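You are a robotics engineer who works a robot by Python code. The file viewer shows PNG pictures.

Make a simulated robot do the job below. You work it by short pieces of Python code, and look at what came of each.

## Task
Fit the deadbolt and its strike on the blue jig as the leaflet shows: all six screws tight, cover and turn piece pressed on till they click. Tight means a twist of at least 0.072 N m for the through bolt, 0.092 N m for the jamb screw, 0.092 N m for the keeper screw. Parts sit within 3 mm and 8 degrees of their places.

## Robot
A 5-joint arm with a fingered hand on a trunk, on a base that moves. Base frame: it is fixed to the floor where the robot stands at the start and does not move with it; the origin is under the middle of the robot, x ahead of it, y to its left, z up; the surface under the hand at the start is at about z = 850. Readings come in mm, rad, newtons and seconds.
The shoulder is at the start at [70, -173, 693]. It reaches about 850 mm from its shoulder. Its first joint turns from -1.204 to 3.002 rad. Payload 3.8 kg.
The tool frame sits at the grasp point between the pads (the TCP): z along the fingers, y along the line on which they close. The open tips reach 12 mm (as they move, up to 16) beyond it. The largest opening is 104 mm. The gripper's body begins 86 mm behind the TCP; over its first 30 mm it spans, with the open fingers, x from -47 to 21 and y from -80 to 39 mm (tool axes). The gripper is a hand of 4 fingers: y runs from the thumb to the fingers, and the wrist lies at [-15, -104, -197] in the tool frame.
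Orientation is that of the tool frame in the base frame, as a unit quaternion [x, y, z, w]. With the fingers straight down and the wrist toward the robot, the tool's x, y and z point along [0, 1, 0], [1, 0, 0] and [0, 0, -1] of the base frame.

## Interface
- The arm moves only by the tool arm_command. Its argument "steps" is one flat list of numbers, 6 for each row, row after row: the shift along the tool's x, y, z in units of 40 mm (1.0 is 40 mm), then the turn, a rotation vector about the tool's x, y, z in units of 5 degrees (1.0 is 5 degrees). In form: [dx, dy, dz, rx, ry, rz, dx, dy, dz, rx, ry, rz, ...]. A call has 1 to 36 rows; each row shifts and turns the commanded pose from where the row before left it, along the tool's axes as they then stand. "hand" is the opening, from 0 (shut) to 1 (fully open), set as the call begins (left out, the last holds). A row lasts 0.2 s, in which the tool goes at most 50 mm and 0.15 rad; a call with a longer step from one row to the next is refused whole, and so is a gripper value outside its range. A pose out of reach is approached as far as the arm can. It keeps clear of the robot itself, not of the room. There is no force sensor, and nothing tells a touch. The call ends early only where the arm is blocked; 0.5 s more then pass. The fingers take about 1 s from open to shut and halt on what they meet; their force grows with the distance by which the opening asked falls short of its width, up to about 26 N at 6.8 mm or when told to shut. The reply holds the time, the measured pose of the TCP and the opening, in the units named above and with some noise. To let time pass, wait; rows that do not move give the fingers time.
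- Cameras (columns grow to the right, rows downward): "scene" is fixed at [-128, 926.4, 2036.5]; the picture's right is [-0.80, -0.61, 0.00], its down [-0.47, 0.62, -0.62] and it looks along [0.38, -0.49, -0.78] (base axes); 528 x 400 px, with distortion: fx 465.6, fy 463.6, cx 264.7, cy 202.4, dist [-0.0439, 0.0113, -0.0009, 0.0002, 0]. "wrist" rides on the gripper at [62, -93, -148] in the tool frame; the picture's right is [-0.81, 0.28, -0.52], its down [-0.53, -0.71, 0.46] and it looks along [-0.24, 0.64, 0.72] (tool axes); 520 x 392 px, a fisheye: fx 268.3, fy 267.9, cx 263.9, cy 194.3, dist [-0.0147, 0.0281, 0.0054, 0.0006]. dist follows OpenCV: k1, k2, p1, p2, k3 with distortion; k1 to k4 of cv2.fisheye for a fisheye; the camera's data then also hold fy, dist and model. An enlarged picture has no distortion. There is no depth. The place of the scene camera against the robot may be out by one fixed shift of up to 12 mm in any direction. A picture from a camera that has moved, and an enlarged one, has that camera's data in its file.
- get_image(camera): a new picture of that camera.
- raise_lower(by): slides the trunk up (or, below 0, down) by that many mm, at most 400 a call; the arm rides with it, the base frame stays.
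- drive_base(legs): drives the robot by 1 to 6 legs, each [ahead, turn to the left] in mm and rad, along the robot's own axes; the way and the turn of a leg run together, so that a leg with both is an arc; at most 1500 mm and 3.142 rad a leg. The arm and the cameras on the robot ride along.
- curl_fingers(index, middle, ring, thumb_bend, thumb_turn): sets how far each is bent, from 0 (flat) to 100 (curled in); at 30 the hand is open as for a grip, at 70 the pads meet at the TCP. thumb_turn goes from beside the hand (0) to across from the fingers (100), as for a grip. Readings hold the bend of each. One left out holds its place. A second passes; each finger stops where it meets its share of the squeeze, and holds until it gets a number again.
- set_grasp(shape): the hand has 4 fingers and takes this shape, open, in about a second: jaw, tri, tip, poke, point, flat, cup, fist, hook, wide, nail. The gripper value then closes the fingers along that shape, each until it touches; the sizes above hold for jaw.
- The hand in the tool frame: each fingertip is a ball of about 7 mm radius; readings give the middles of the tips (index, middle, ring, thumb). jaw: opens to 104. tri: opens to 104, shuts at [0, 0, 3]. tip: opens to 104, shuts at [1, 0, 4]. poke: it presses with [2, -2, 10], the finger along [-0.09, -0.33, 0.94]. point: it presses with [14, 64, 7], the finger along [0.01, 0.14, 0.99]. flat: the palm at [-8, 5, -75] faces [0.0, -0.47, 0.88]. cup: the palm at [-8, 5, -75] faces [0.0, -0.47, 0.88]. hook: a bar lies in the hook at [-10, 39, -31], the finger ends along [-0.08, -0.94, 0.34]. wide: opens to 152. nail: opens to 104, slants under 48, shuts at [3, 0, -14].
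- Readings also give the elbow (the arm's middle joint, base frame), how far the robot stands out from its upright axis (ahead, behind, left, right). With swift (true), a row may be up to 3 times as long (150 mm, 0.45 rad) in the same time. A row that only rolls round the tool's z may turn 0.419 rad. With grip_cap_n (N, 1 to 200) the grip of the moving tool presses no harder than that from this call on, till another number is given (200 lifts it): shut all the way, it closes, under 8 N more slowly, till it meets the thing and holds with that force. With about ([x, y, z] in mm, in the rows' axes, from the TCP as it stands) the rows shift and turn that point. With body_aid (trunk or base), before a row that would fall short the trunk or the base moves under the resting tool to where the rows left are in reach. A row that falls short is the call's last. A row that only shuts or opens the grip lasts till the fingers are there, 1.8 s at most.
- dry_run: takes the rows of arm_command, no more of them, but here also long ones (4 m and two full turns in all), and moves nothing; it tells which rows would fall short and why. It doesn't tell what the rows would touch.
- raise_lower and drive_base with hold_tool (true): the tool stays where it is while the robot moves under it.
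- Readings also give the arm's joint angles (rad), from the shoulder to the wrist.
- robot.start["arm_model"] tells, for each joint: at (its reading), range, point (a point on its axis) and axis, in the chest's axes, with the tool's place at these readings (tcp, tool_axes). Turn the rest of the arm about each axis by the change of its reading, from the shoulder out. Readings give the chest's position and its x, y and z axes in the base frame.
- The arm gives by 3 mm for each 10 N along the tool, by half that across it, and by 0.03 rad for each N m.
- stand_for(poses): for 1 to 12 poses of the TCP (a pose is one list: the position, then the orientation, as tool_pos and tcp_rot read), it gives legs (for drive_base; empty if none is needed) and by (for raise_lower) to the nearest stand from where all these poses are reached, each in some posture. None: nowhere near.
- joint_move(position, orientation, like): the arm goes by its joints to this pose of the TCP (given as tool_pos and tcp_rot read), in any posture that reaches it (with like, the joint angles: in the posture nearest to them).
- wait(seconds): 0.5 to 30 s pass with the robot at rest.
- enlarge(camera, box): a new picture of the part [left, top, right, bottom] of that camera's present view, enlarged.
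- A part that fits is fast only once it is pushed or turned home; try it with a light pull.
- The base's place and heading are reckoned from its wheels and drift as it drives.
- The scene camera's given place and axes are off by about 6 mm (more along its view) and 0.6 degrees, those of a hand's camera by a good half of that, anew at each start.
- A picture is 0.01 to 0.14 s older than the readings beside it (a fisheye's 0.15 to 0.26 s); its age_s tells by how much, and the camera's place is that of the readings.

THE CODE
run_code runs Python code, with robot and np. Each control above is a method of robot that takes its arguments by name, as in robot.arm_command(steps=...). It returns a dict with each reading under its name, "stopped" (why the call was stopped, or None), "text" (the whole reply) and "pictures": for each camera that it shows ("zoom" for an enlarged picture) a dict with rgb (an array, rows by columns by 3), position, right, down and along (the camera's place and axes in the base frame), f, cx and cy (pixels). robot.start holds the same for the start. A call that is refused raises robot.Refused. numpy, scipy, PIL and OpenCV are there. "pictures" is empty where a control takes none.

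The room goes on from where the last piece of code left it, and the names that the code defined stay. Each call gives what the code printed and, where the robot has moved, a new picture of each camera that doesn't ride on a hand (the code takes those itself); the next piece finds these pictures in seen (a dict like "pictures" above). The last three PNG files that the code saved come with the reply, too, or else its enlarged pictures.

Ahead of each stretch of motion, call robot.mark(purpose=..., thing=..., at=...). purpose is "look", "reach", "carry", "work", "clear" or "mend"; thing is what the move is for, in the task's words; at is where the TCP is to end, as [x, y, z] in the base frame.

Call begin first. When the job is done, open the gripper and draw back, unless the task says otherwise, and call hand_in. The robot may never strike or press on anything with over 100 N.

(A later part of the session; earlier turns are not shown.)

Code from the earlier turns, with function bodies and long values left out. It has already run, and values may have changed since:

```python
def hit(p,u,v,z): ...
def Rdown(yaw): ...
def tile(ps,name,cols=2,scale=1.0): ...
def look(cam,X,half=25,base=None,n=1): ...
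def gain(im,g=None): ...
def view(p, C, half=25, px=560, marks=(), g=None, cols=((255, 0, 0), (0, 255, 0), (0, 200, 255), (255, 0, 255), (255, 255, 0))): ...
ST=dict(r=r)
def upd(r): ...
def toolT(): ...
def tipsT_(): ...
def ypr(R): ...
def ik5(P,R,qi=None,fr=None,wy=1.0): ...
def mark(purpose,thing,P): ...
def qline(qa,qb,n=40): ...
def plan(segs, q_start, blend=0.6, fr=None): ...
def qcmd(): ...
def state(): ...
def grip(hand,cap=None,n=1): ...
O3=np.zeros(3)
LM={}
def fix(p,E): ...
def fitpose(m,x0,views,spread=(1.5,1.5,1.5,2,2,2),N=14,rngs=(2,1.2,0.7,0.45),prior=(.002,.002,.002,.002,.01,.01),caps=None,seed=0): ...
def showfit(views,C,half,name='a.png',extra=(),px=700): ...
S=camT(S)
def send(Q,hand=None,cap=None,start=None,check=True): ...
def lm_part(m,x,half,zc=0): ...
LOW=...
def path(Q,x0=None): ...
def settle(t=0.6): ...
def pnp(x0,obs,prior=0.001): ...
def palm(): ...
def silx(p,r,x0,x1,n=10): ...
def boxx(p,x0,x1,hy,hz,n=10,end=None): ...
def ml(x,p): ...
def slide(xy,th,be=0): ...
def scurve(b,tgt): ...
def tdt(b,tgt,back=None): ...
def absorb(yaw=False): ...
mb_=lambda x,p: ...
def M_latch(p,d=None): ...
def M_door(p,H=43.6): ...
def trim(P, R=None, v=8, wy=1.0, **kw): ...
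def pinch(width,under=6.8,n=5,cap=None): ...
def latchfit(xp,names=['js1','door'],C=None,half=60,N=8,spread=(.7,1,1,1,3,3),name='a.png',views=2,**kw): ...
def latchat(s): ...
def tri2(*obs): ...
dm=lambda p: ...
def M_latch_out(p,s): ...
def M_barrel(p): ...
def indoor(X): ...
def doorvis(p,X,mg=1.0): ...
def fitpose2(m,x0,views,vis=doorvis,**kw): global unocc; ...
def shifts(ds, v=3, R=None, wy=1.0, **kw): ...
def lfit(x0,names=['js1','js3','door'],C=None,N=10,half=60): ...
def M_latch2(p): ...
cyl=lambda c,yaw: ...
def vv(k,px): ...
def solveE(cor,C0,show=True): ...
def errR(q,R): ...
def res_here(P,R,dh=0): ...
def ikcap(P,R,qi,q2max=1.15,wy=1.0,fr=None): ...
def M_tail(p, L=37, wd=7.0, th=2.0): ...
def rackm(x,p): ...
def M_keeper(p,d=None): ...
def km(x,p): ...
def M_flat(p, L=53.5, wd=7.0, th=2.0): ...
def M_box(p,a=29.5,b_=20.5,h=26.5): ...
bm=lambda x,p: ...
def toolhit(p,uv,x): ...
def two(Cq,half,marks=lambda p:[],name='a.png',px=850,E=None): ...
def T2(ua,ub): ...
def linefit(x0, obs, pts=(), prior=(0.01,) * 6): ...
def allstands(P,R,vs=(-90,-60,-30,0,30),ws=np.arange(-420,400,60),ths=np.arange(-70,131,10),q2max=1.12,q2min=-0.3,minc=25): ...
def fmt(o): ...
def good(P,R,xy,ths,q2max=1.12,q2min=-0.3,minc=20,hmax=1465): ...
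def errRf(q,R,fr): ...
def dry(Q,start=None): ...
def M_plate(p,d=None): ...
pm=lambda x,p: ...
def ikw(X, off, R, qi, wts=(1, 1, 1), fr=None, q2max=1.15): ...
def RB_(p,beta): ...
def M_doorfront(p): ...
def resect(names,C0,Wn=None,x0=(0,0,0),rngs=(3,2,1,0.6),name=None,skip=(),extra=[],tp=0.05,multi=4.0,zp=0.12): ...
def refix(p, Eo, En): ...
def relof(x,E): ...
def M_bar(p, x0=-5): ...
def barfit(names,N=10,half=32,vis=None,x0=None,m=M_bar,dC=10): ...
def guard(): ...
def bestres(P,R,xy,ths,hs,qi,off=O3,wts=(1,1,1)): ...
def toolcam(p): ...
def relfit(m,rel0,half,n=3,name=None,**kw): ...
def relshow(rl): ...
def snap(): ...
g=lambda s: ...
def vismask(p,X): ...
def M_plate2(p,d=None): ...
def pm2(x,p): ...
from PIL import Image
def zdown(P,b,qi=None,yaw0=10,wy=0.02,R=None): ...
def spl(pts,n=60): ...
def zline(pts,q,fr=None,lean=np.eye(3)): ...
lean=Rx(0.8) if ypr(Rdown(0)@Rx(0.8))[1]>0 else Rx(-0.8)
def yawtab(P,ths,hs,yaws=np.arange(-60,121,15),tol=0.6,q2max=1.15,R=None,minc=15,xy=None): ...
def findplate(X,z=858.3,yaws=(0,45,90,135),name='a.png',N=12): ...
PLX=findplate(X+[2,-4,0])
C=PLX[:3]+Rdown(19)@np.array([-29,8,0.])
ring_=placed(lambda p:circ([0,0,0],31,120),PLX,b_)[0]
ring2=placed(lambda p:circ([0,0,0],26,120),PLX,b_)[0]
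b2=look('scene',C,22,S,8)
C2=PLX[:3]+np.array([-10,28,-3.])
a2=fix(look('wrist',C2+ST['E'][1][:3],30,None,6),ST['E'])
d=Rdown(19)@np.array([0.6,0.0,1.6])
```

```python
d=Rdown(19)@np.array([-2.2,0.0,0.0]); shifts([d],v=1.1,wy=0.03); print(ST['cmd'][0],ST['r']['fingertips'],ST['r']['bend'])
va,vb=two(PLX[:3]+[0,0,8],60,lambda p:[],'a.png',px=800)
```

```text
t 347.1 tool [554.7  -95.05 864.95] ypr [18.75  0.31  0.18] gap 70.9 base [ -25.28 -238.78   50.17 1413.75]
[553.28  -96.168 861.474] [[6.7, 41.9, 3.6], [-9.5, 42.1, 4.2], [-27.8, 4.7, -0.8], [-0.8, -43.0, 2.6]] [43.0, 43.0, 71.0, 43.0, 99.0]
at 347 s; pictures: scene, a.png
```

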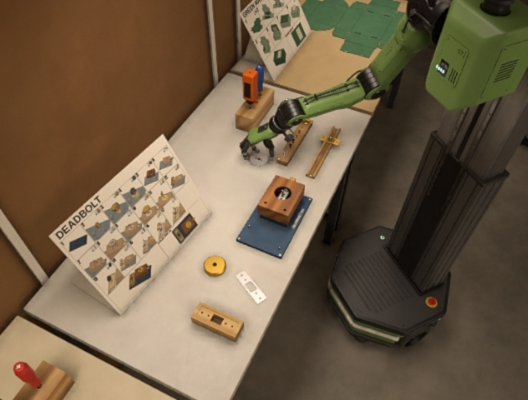

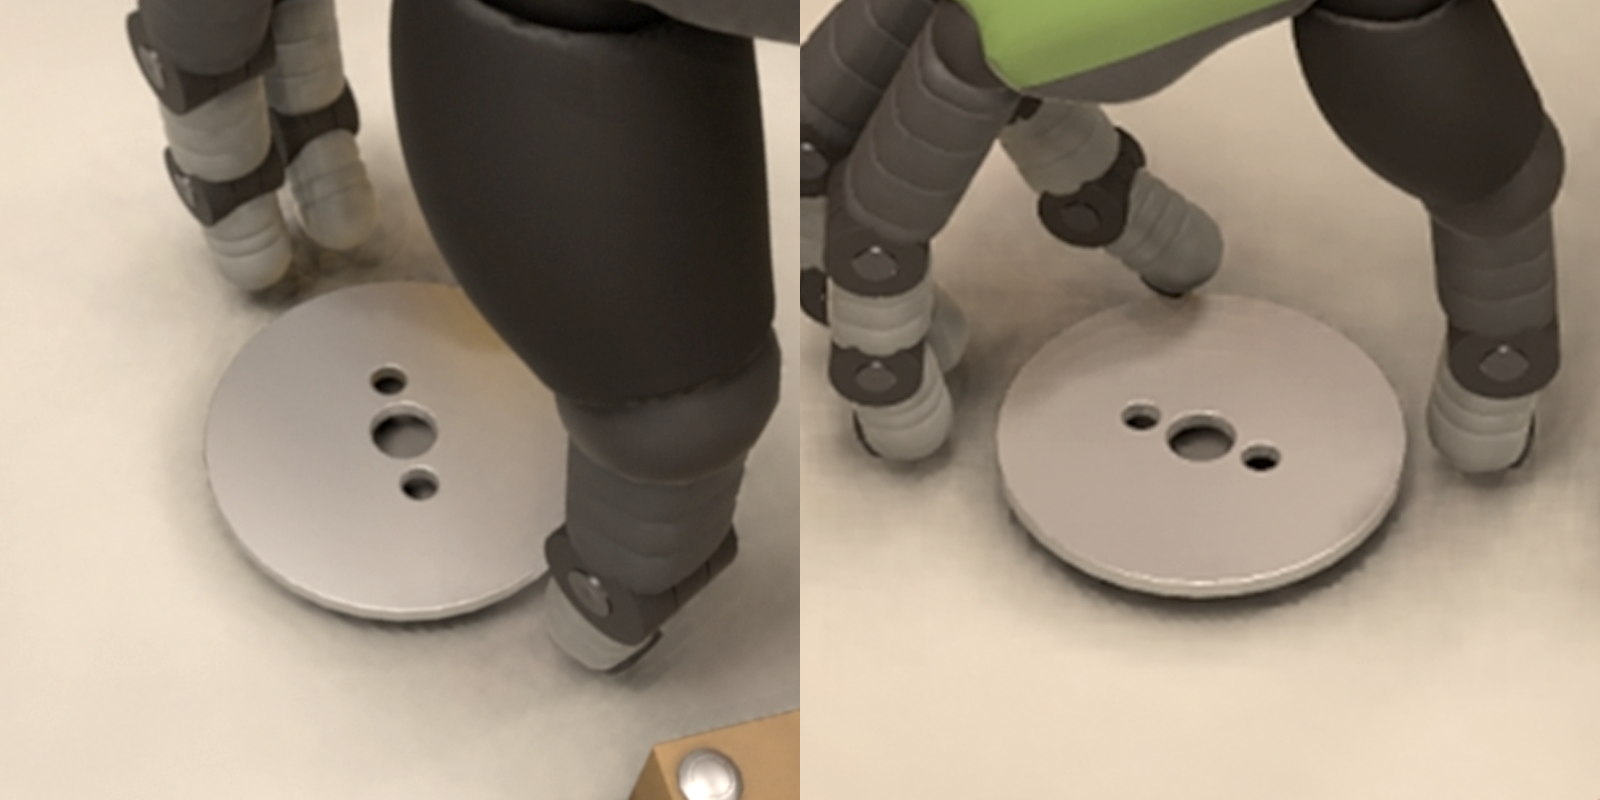

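```python
a=np.array(Image.open('leaflet.png').crop((320,410,610,690)).resize((870,840),Image.LANCZOS))[...,:3]
C3=PLX[:3]+np.array([-28,0,-4.]); a2=fix(look('wrist',C3+ST['E'][1][:3],30,None,8),ST['E'])
o=view(a2,C3,20,840); im=np.clip((o['rgb']/255.)**0.5*255,0,255).astype(np.uint8)
Image.fromarray(np.hstack([a,im])).save('a.png')
C4=PLX[:3]+np.array([-13,27,-4.]); b3=look('scene',C4,30,S,10); o=view(b3,C4,22,840); Image.fromarray(np.clip((o['rgb']/255.)**0.5*255,0,255).astype(np.uint8)).save('b.png')
```

```text
at 347 s; pictures: a.png, b.png
```

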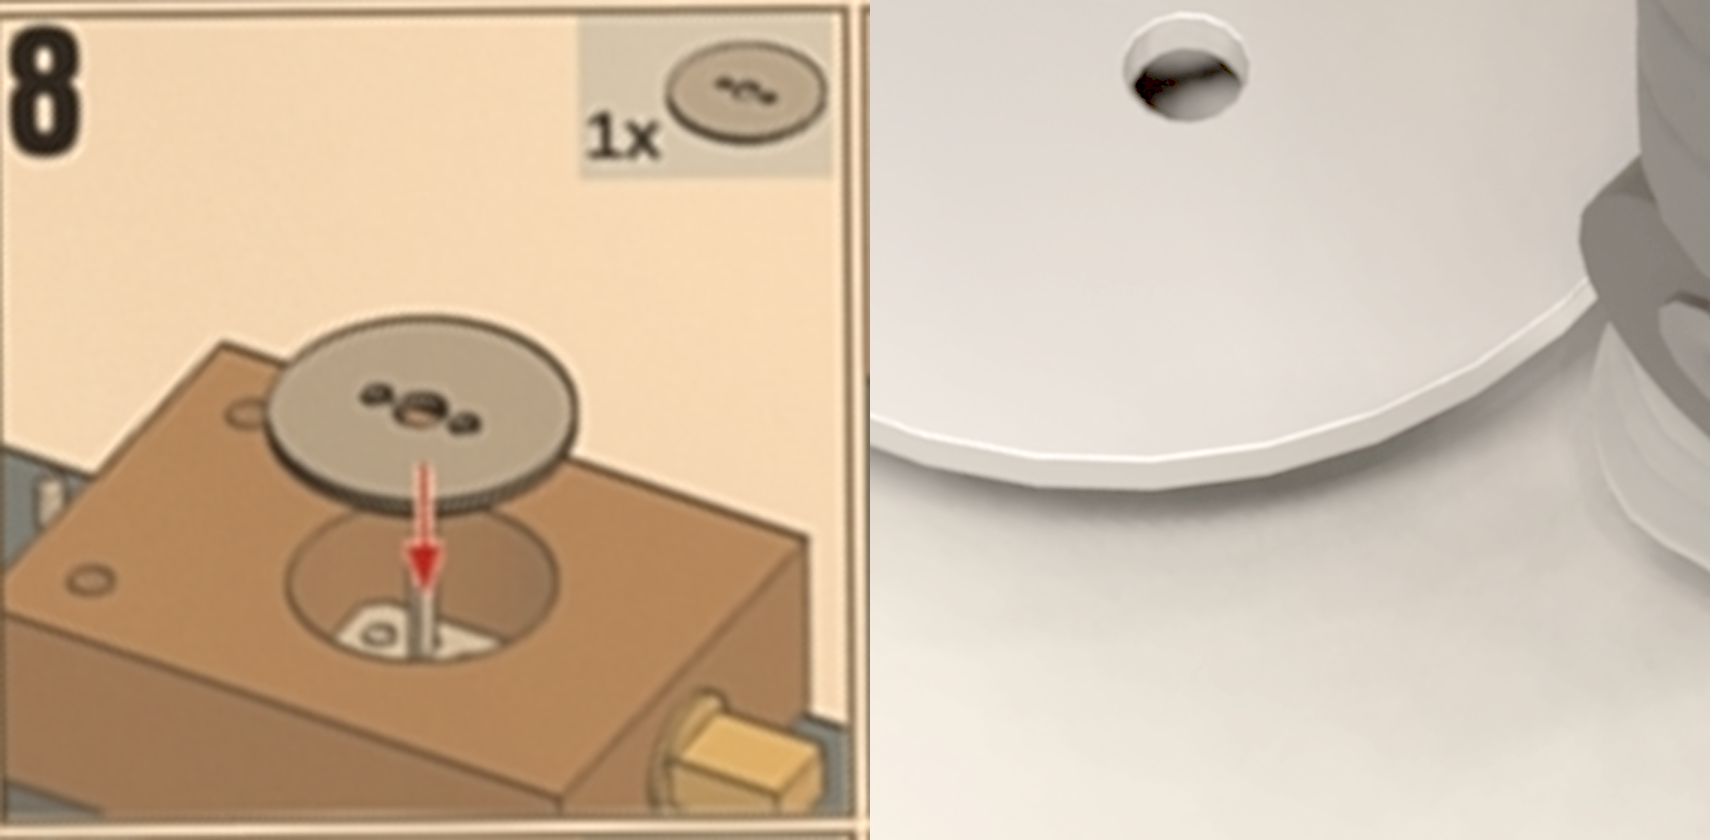

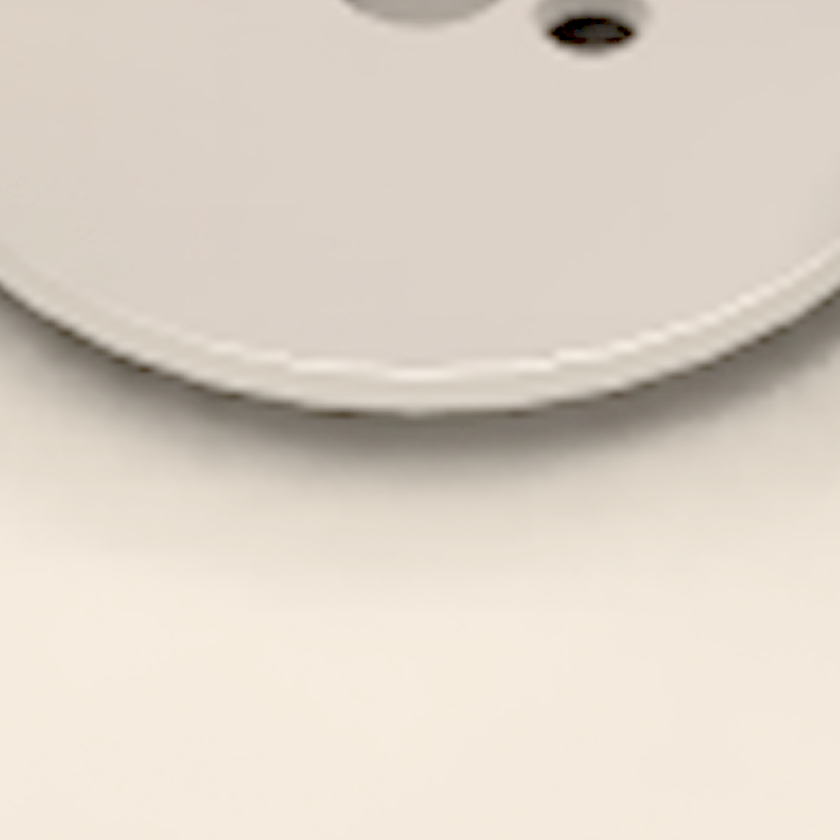

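```python
d=Rdown(19)@np.array([-2.0,0.0,0.0]); shifts([d,O3+1e-3],v=1.1,wy=0.03); print(ST['cmd'][0],ST['r']['fingertips'],ST['r']['bend'])
va,vb=two(PLX[:3]+[0,0,8],60,lambda p:[],'a.png',px=800)
```

```text
t 347.8 tool [555.58 -98.8  864.75] ypr [18.24  0.01 -0.16] gap 70.9 base [ -25.11 -238.91   50.18 1413.75]
[553.932 -98.058 861.475] [[6.7, 41.9, 3.6], [-9.5, 42.1, 4.2], [-27.8, 4.7, -0.8], [-0.8, -43.0, 2.6]] [43.0, 43.0, 71.0, 43.0, 99.0]
at 348 s; pictures: scene, a.png
```

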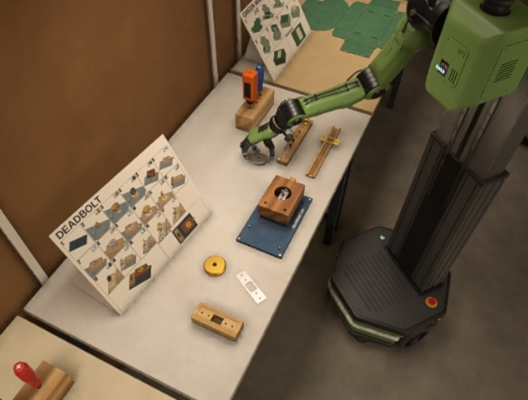

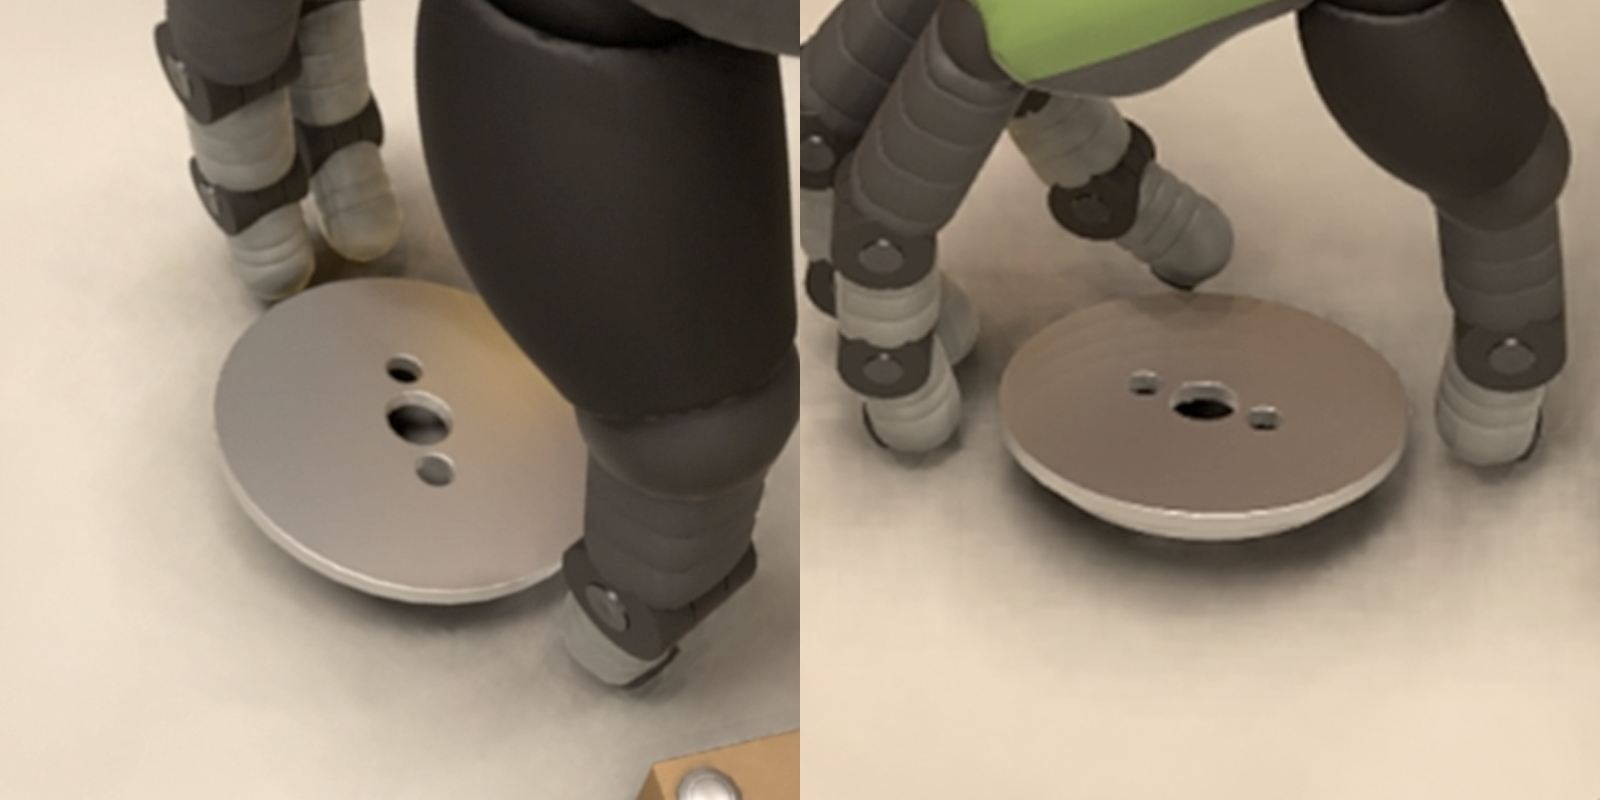

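```python
def fittilt(x0,name='b.png'):
    C=np.array(x0[:3]); b_=look('scene',C,55,S,6); a_=fix(look('wrist',C+ST['E'][1][:3],55,None,3),ST['E'])
    x=fitpose(M_plate2,x0,[b_],spread=(1,1,1,3,3,3),N=16,prior=(.05,.05,.05,.002,.002,.002)); showfit([b_,a_],C,45,name); return x
d=Rdown(19)@np.array([-1.2,0.0,0.8]); shifts([d,O3+1e-3],v=1.5,wy=0.03); print(ST['cmd'][0],ST['r']['fingertips'],ST['r']['bend'])
va,vb=two(PLX[:3]+[0,0,8],60,lambda p:[],'a.png',px=800)
```

```text
t 348.5 tool [553.74 -99.35 861.55] ypr [18.24  0.17 -0.15] gap 70.9 base [ -25.38 -238.76   50.17 1413.75]
[554.324 -99.192 860.676] [[6.7, 41.9, 3.6], [-9.5, 42.1, 4.2], [-26.5, 5.6, 0.0], [-0.8, -43.0, 2.6]] [43.0, 43.0, 71.0, 43.0, 99.0]
at 349 s; pictures: scene, a.png
```

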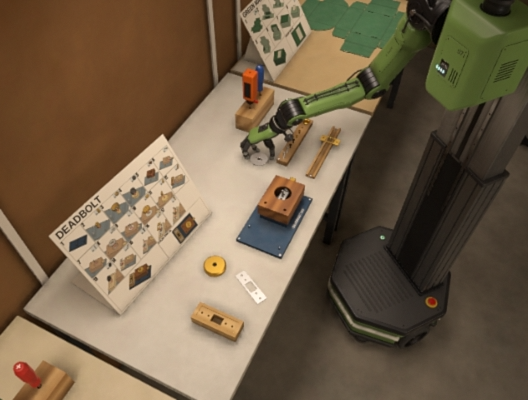

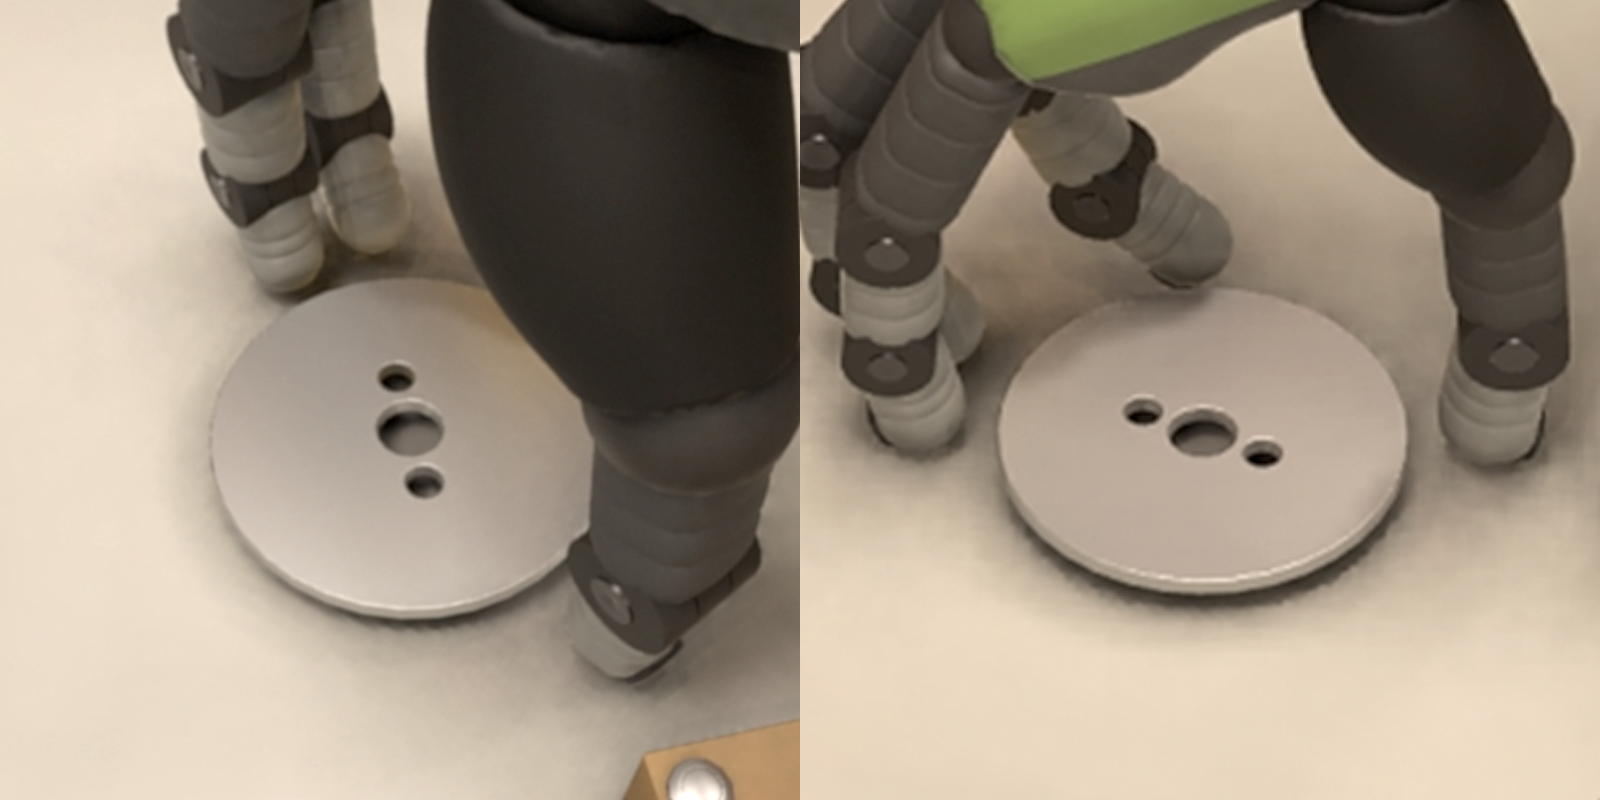

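```python
b_=look('scene',PLX[:3],55,S,6)
x=fitpose(M_plate2,PLX+[0,-1,0,0,0,0],[b_],spread=(1,1,0,3,0,0),N=12,prior=(.002,.002,50,.002,50,50)); PLX=x.copy(); LM['plate']=lm_part(M_plate2,PLX,36)
LOW['plate']=([PLX[0]-31,PLX[1]-31,850.],[PLX[0]+31,PLX[1]+31,859])
qc=qcmd(); Pc,Rcm=ST['cmd']; print(Pc,ypr(Rcm))
d0=np.array([1.0,1.2,0.6]); Pg=np.array([PLX[0],PLX[1],866.5])+d0
q1=ik5(Pc+[0,0,5],Rcm,qc,wy=0.03); q2=zline([Pg],q1,None,lean)[0]
Q=plan([(qline(qc,q1,5),4),(qline(q1,q2,6),4)],qc); path(Q)
mark('reach','mounting plate',Pg)
send(Q,hand=68/104,cap=200); print(ST['r']['shape'],ST['r']['fingertips'],ST['r']['bend'])
va,vb=two(PLX[:3]+[0,0,5],60,lambda p:[],'a.png',px=800)
```

```text
score 0.794 [550.32 -90.81 858.3   -0.63   0.     0.  ]
  score 0.794 [550.33 -90.82 858.3   -0.44   0.     0.  ]
  score 0.793 [550.36 -90.8  858.3   -0.55   0.     0.  ]
[554.481 -99.39  861.099] [17.969  0.004  0.007]
[[554.5 -99.4 865.1  17.6   0.    0.    0.4]
 [553.8 -97.4 866.3  18.    0.1   0.1   0.4]
 [553.  -94.8 866.5  18.7   0.3   0.1   0.4]
 [552.2 -92.2 866.8  19.3   0.5   0.2   0.4]
 [551.3 -89.6 867.1  20.    0.7   0.3   0.4]]
t 350.0 tool [551.24 -91.92 867.55] ypr [19.93  0.71  0.3 ] gap 67.8 base [ -24.65 -238.7    50.17 1413.75]
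tri [[7.8, 40.3, 3.9], [-9.1, 39.8, 3.9], [-25.3, -6.3, -54.5], [-0.4, -42.5, 3.2]] [44.0, 44.0, 95.0, 43.0, 99.0]
at 350 s; pictures: scene, a.png
```

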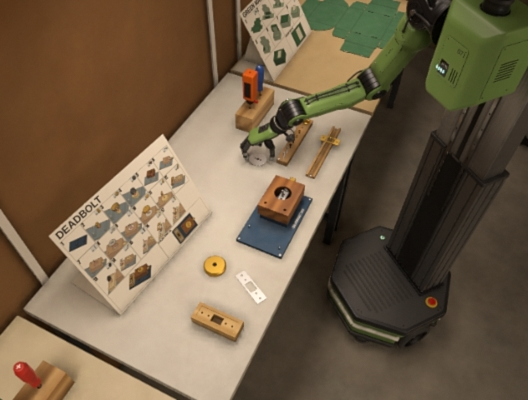

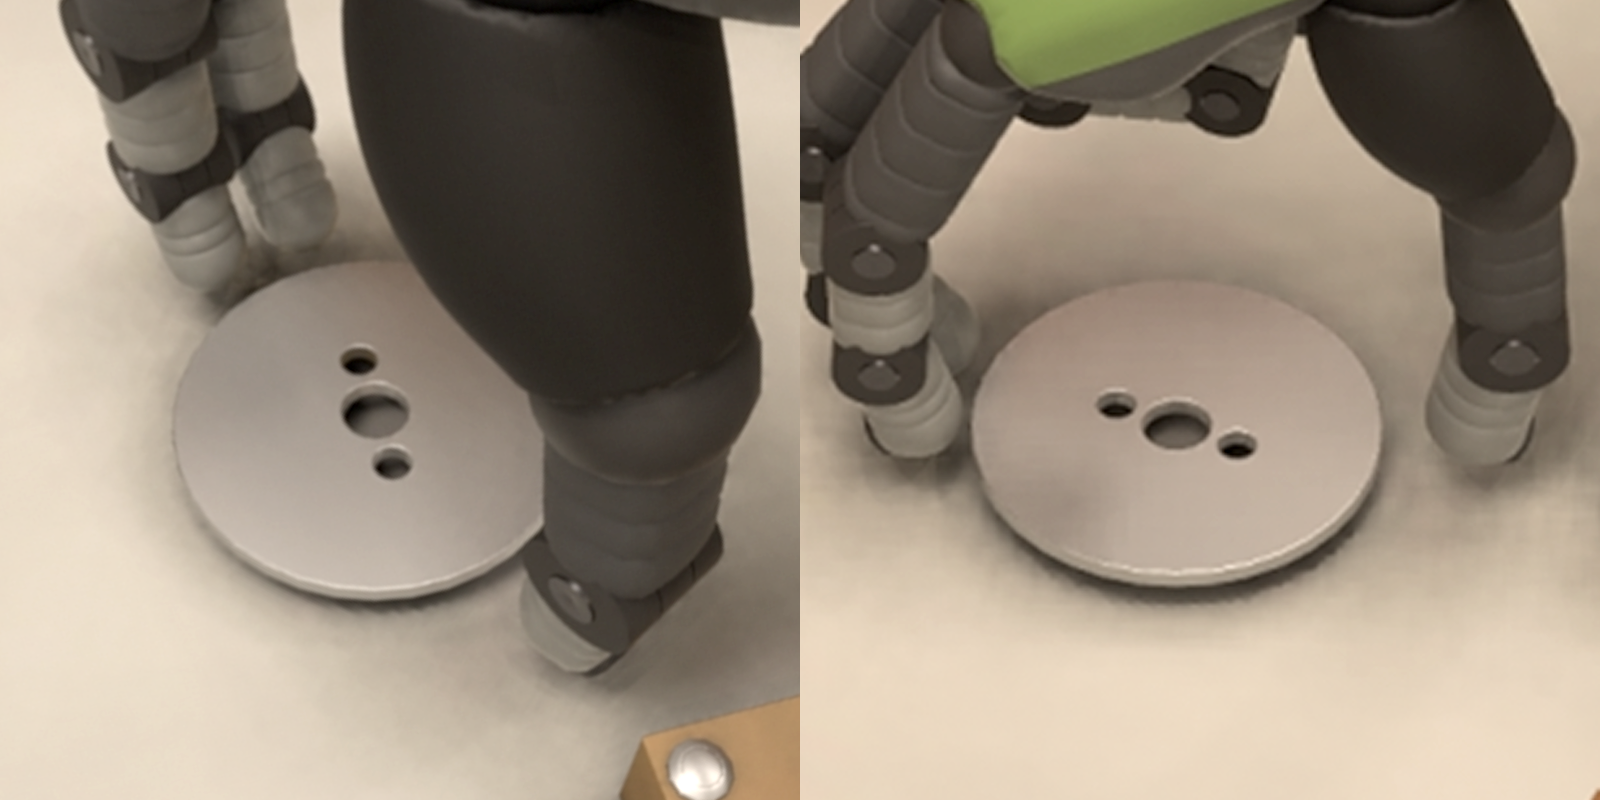

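```python
b_=look('scene',PLX[:3],55,S,6)
x=fitpose(M_plate2,PLX+[3,1.5,0,0,0,0],[b_],spread=(1,1,0,3,0,0),N=12,prior=(.002,.002,50,.002,50,50)); PLX=x.copy(); LM['plate']=lm_part(M_plate2,PLX,36)
LOW['plate']=([PLX[0]-31,PLX[1]-31,850.],[PLX[0]+31,PLX[1]+31,859])
E=resect(['plate','js0','js1','door','rkA','rkB','rkC','bs2','ks2'],toolT()[0],None,(1,0,1),extra=palm()[:1],multi=3); ST['E']=E
Rr=toolT()[1]
print((tipsT_()-E[1][:3]-PLX[:3])@Rr)
for n,(u,v),z in (('index',(912-800,410),862.8),('thumb',(1480-800,412),863.0)):
    X=hit(vb,u,v,z); d=X-PLX[:3]; print(n,X.round(1),(Rr.T@d).round(1),np.hypot(*d[:2]).round(1))
```

```text
score 0.756 [553.32 -89.04 858.3    0.46   0.     0.  ]
  score 0.755 [553.32 -89.05 858.3    0.48   0.     0.  ]
  score 0.755 [553.33 -89.05 858.3    0.44   0.     0.  ]
resect [ 1.27  2.59  0.58  0.04  0.08 -0.15] scores [0.61, 0.61, 0.61, 0.6] {'plate': 0.69, 'js0': 0.59, 'rkA': 0.56}
[[  3.8    35.405  -4.835]
 [-13.1    34.905  -4.835]
 [-29.3   -11.195 -63.235]
 [ -4.4   -47.395  -5.535]]
index [588.5 -70.7 862.8] [ 5.3 39.4 -4. ] 39.7
thumb [ 511.4 -106.8  863. ] [ -2.4 -45.4  -5.3] 45.6
at 350 s; pictures: 2858_zoom.png, 2859_zoom.png, 2860_zoom.png
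```

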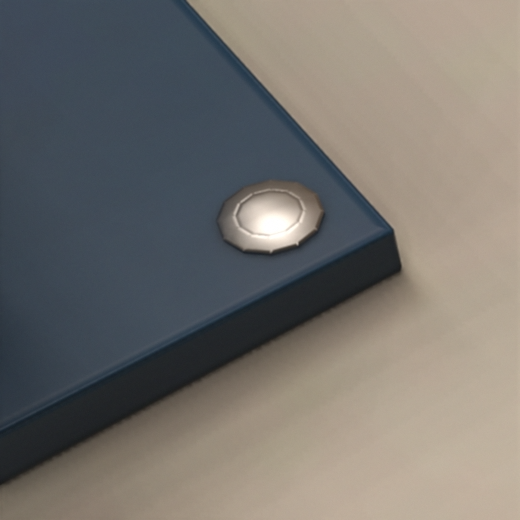

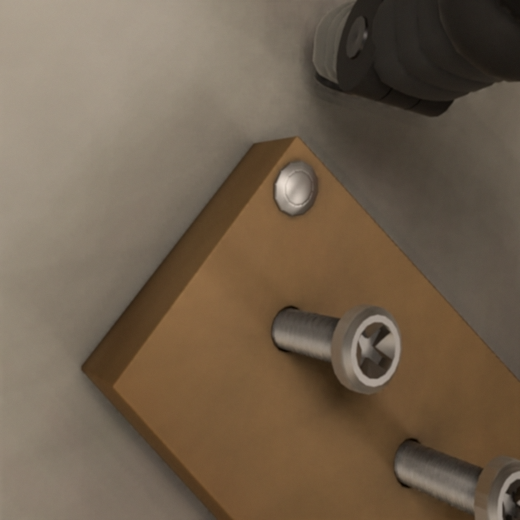

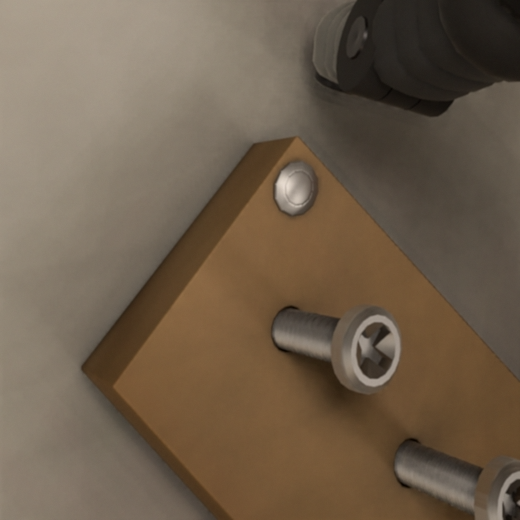

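```python
qc=qcmd(); Pc,Rcm=ST['cmd']; print(Pc)
P1=Pc+Rcm@np.array([2.8,3.4,0]); P1[2]=866; P2=P1.copy(); P2[2]=862.0
q1=zline([P1],qc,None,lean)[0]; q2=zline([P2],q1,None,lean)[0]
mark('reach','mounting plate',P2)
send(np.array([q1,q2,q2])); print(ST['r']['fingertips'])
r=grip(50.5/104,cap=200,n=2)
va,vb=two(PLX[:3]+[0,0,2],55,lambda p:[],'a.png',px=800)
```

```text
[551.478 -89.877 867.265]
t 350.8 tool [553.73 -86.09 861.75] ypr [20.44  0.71  0.3 ] gap 67.8 base [ -24.89 -238.85   50.17 1413.75]
[[7.8, 40.3, 3.9], [-9.1, 39.8, 3.9], [-25.3, -6.3, -54.5], [-0.4, -42.5, 3.2]]
t 351.7 tool [553.92 -86.13 862.05] ypr [20.34  0.71  0.3 ] gap 54.6 base [ -24.89 -238.85   50.17 1413.75]
[[7.8, 33.5, 4.4], [-8.5, 35.3, 3.8], [-25.0, -6.3, -57.7], [0.0, -36.4, 2.9]] [50.0, 49.0, 96.0, 49.0, 100.0]
at 352 s; pictures: scene, a.png
```

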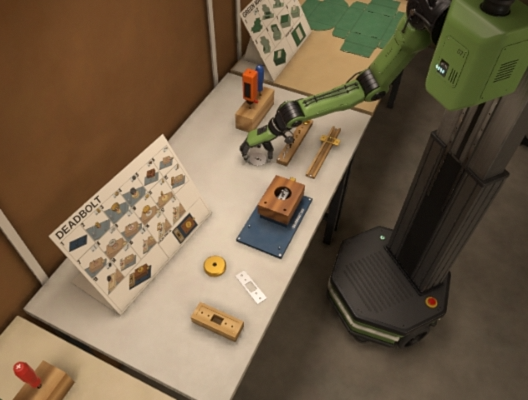

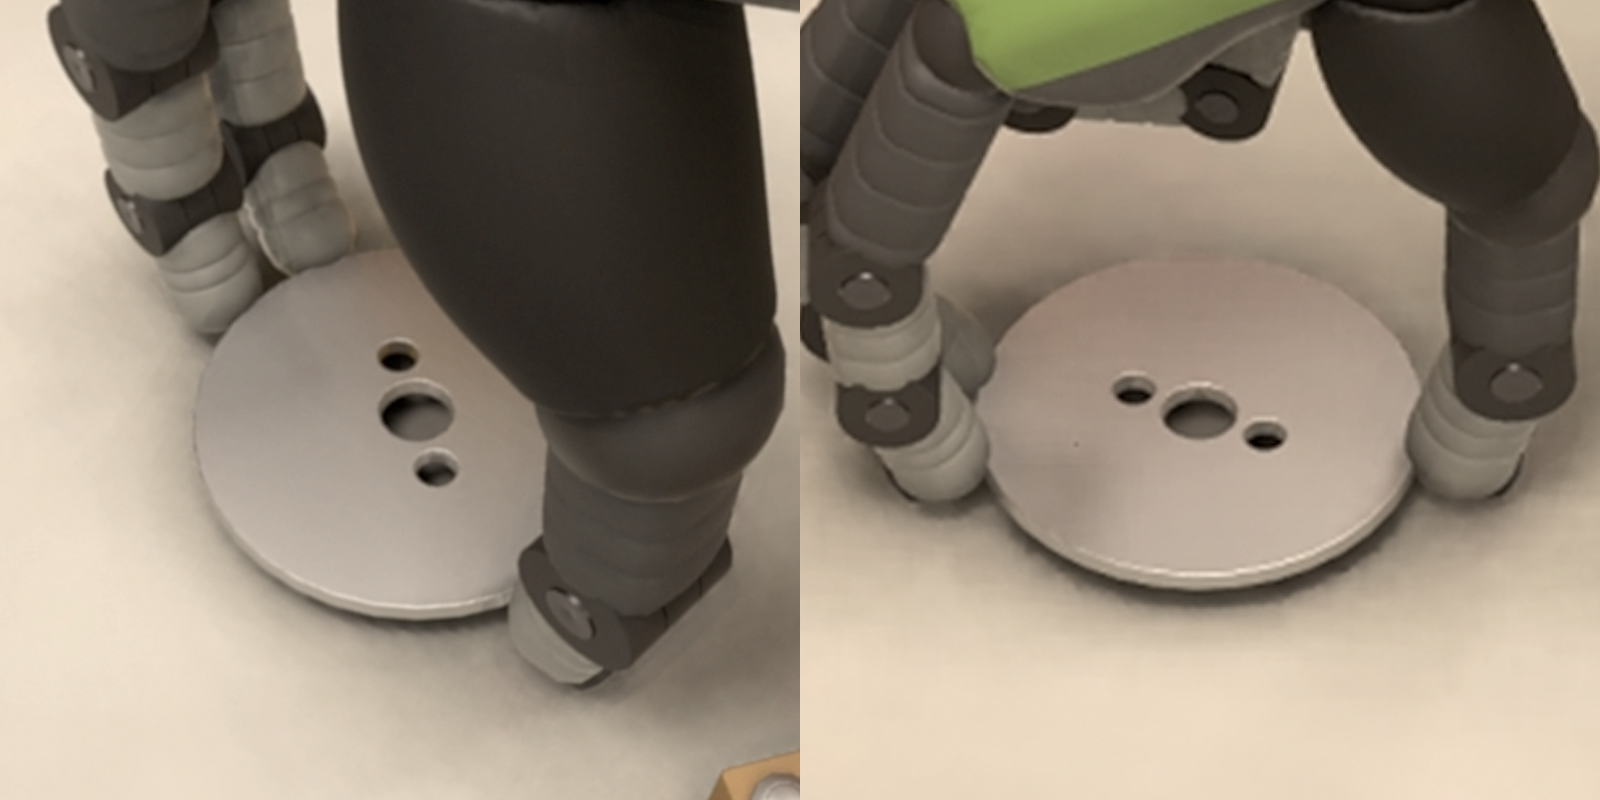

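```python
mark('work','mounting plate',P2-[0,0,3])
shifts([[0,0,-3.5],O3+1e-3],v=2,wy=0.03); print(ST['r']['fingertips'],ST['r']['bend'])
a0=snap()
mark('carry','mounting plate',P2+[0,0,8])
shifts([[0,0,11.5]],v=4,wy=0.03); print(ST['r']['fingertips'],ST['r']['bend'])
a1=snap()
Image.fromarray(np.hstack([gain(a0.astype(np.uint8),None),gain(a1.astype(np.uint8),None),np.clip(128+4*(a1-a0),0,255)]).astype(np.uint8)).save('b.png')
va,vb=two(PLX[:3]+[0,0,2],55,lambda p:[],'a.png',px=800)
```

```text
t 352.8 tool [554.55 -82.99 867.25] ypr [20.95  1.1   0.42] gap 44.6 base [ -26.36 -240.09   50.17 1415.85]
[[8.4, 26.7, 3.7], [-9.0, 30.7, 3.8], [-25.0, -6.4, -63.2], [-0.1, -29.2, 2.4]] [55.0, 53.0, 100.0, 52.0, 100.0]
t 353.9 tool [553.86 -86.43 869.55] ypr [19.93  0.87  0.31] gap 45.9 base [ -25.26 -238.68   50.18 1415.15]
[[7.6, 28.9, 3.9], [-7.9, 28.5, 3.7], [-24.6, -7.8, -57.0], [0.3, -31.2, 2.4]] [53.0, 53.0, 96.0, 52.0, 100.0]
at 354 s; pictures: scene, b.png, a.png
```

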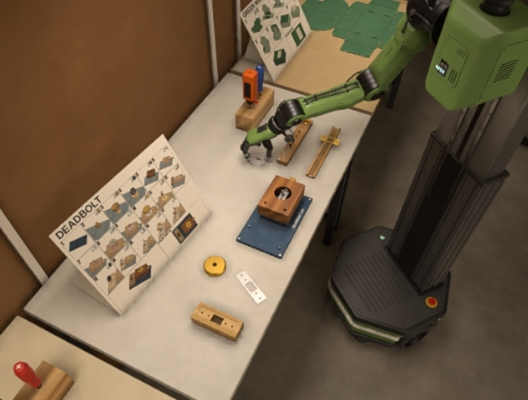

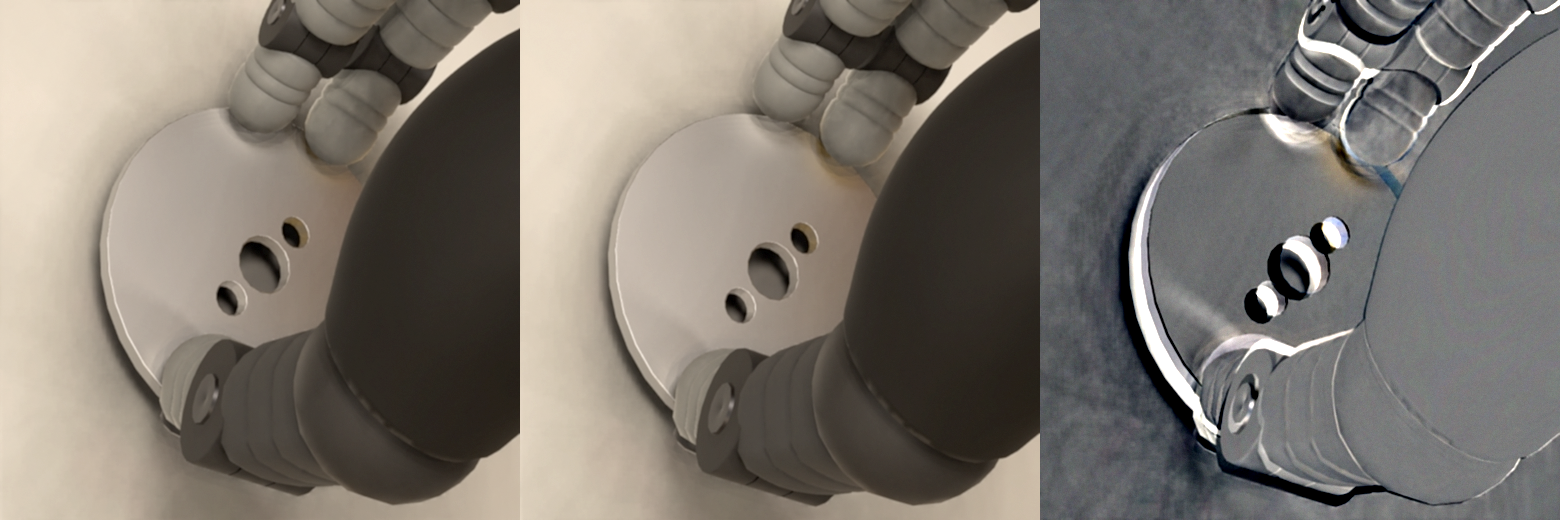

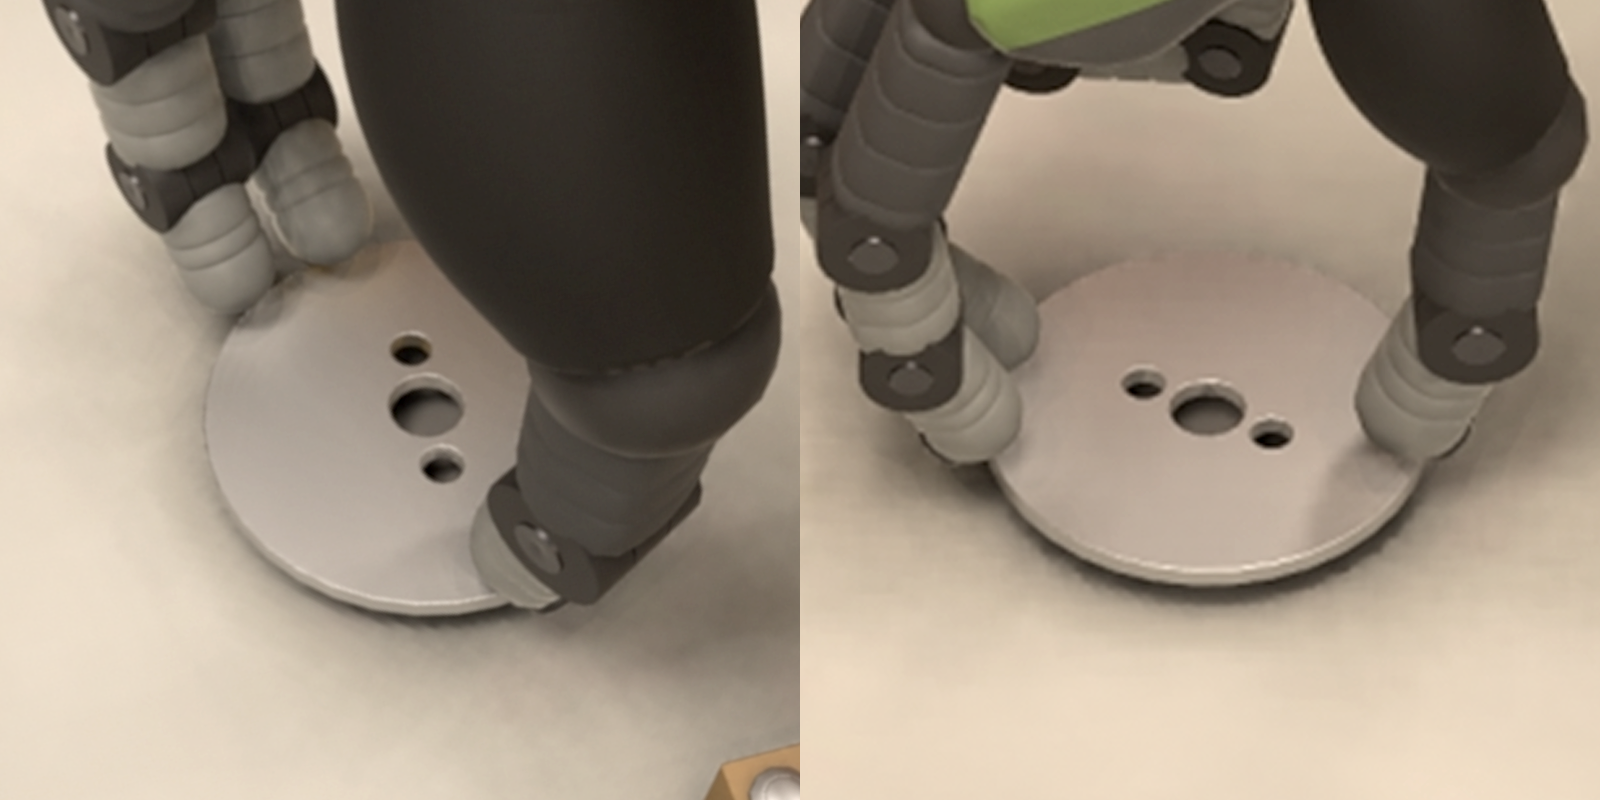

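```python
b_=look('scene',PLX[:3],55,S,6)
x=fitpose(M_plate2,PLX+[-1,-1,0,0,0,0],[b_],spread=(1,1,0,3,0,0),N=12,prior=(.002,.002,50,.002,50,50)); PLX=x.copy(); LM['plate']=lm_part(M_plate2,PLX,36)
LOW['plate']=([PLX[0]-31,PLX[1]-31,850.],[PLX[0]+31,PLX[1]+31,859])
qc=qcmd(); Pc,Rcm=ST['cmd']; print(Pc)
Rr=Rdown(18); Pg=np.array([PLX[0],PLX[1],879.])+d0+Rr@np.array([1.0,40,0])
W=spl([Pc,Pc+[2,1,7],Pg]); Q=plan([(zline(W,qc,None,np.eye(3)),14)],qc); path(Q)
mark('mend','mounting plate',Pg)
send(Q,hand=1.0)
r=upd(robot.curl_fingers(index=76,middle=76,thumb_bend=17)); state(); print(r['fingertips'],r['bend'])
va,vb=two(PLX[:3]+Rr@np.array([0,10,-20.]),75,lambda p:[],'a.png',px=800)
```

```text
score 0.742 [552.48 -89.89 858.3   -3.1    0.     0.  ]
  score 0.742 [552.54 -89.84 858.3   -3.03   0.     0.  ]
  score 0.742 [552.48 -89.89 858.3   -2.73   0.     0.  ]
[554.209 -86.32  869.604]
[[554.4 -86.2 870.3  19.    0.   -0.    0.4]
 [561.  -83.8 879.3  17.9   0.   -0.    0.4]
 [571.6 -80.7 882.4  16.9   0.   -0.    0.4]
 [583.5 -77.4 881.3  16.1   0.   -0.    0.4]
 [591.2 -75.4 879.6  15.7   0.   -0.    0.4]]
t 355.4 tool [590.31 -74.4  880.15] ypr [15.66 -0.16 -0.01] gap 99.7 base [ -25.38 -238.76   50.17 1415.25]
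t 356.7 tool [590.8  -74.5  880.25] ypr [15.66 -0.16 -0.01] gap 65.6 base [ -25.36 -238.66   50.17 1415.25]
[[6.5, 10.2, 5.5], [-11.1, 12.1, -1.2], [-25.2, -7.0, -54.7], [-1.5, -69.3, -3.1]] [66.0, 70.0, 95.0, 10.0, 98.0]
at 357 s; pictures: scene, a.png
```

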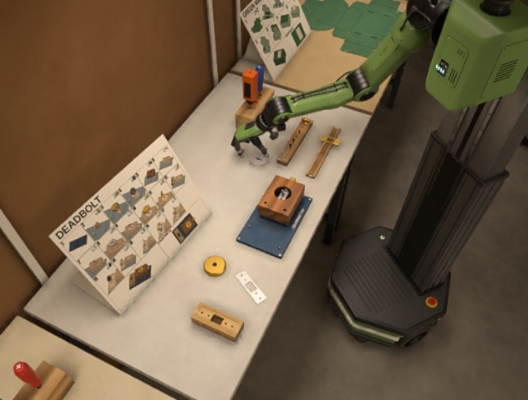

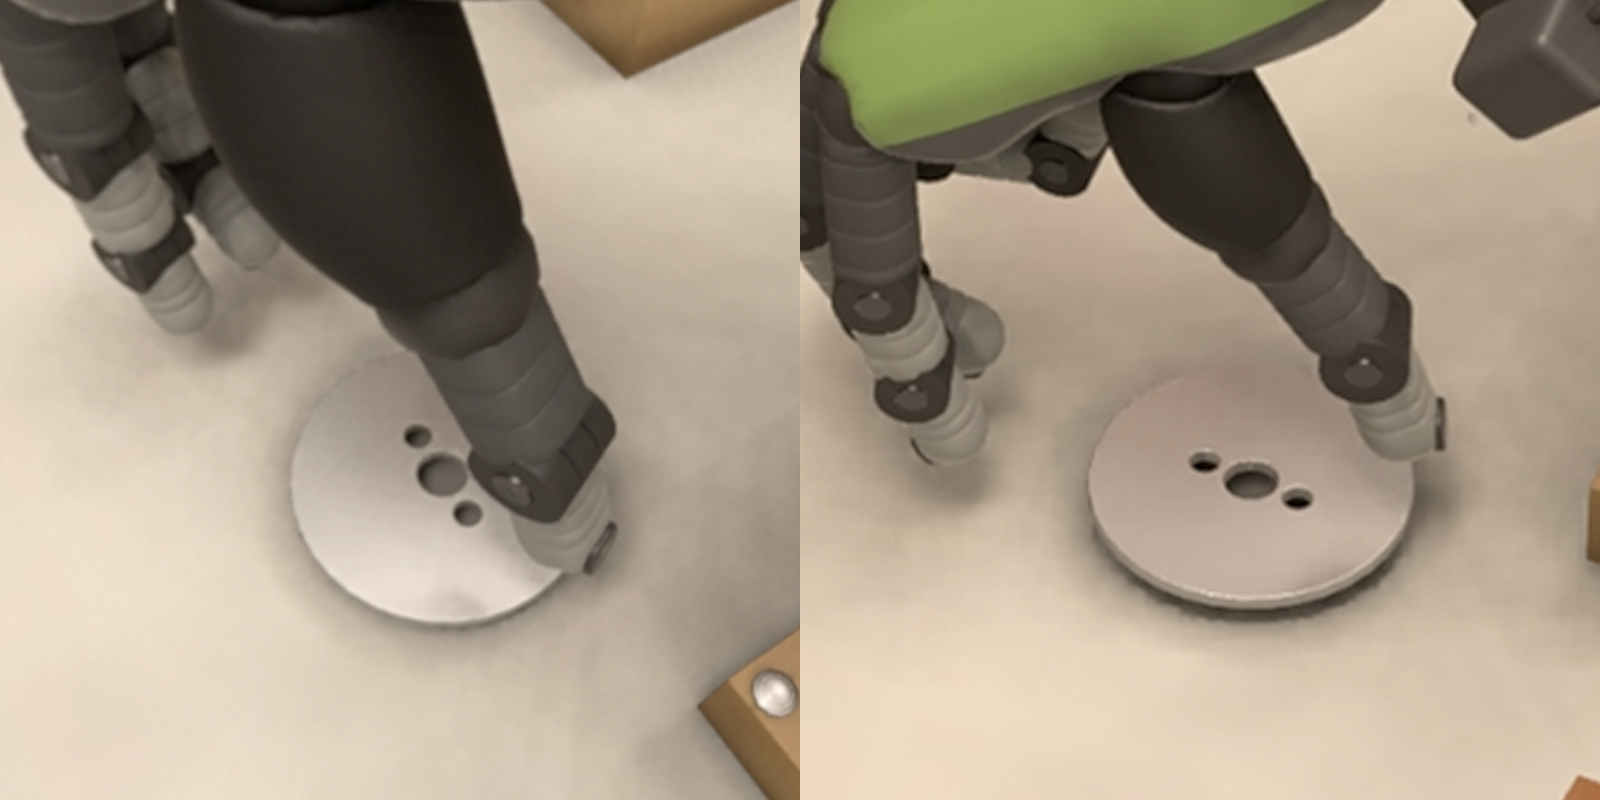

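```python
for i in range(4):
    settle(1.0); print(ST['r']['time_s'],ST['r']['fingertips'],ST['r']['bend'])
    if min(ST['r']['bend'][:2])>=75.5: break
va,vb=two(PLX[:3]+Rr@np.array([0,10,-20.]),75,lambda p:[],'a.png',px=800)
```

```text
357.7 [[4.7, -4.1, -4.9], [-10.3, -3.9, -7.5], [-25.2, -7.0, -54.7], [-1.0, -70.7, -3.0]] [76.0, 76.0, 95.0, 9.0, 99.0]
at 358 s; pictures: scene, a.png
```

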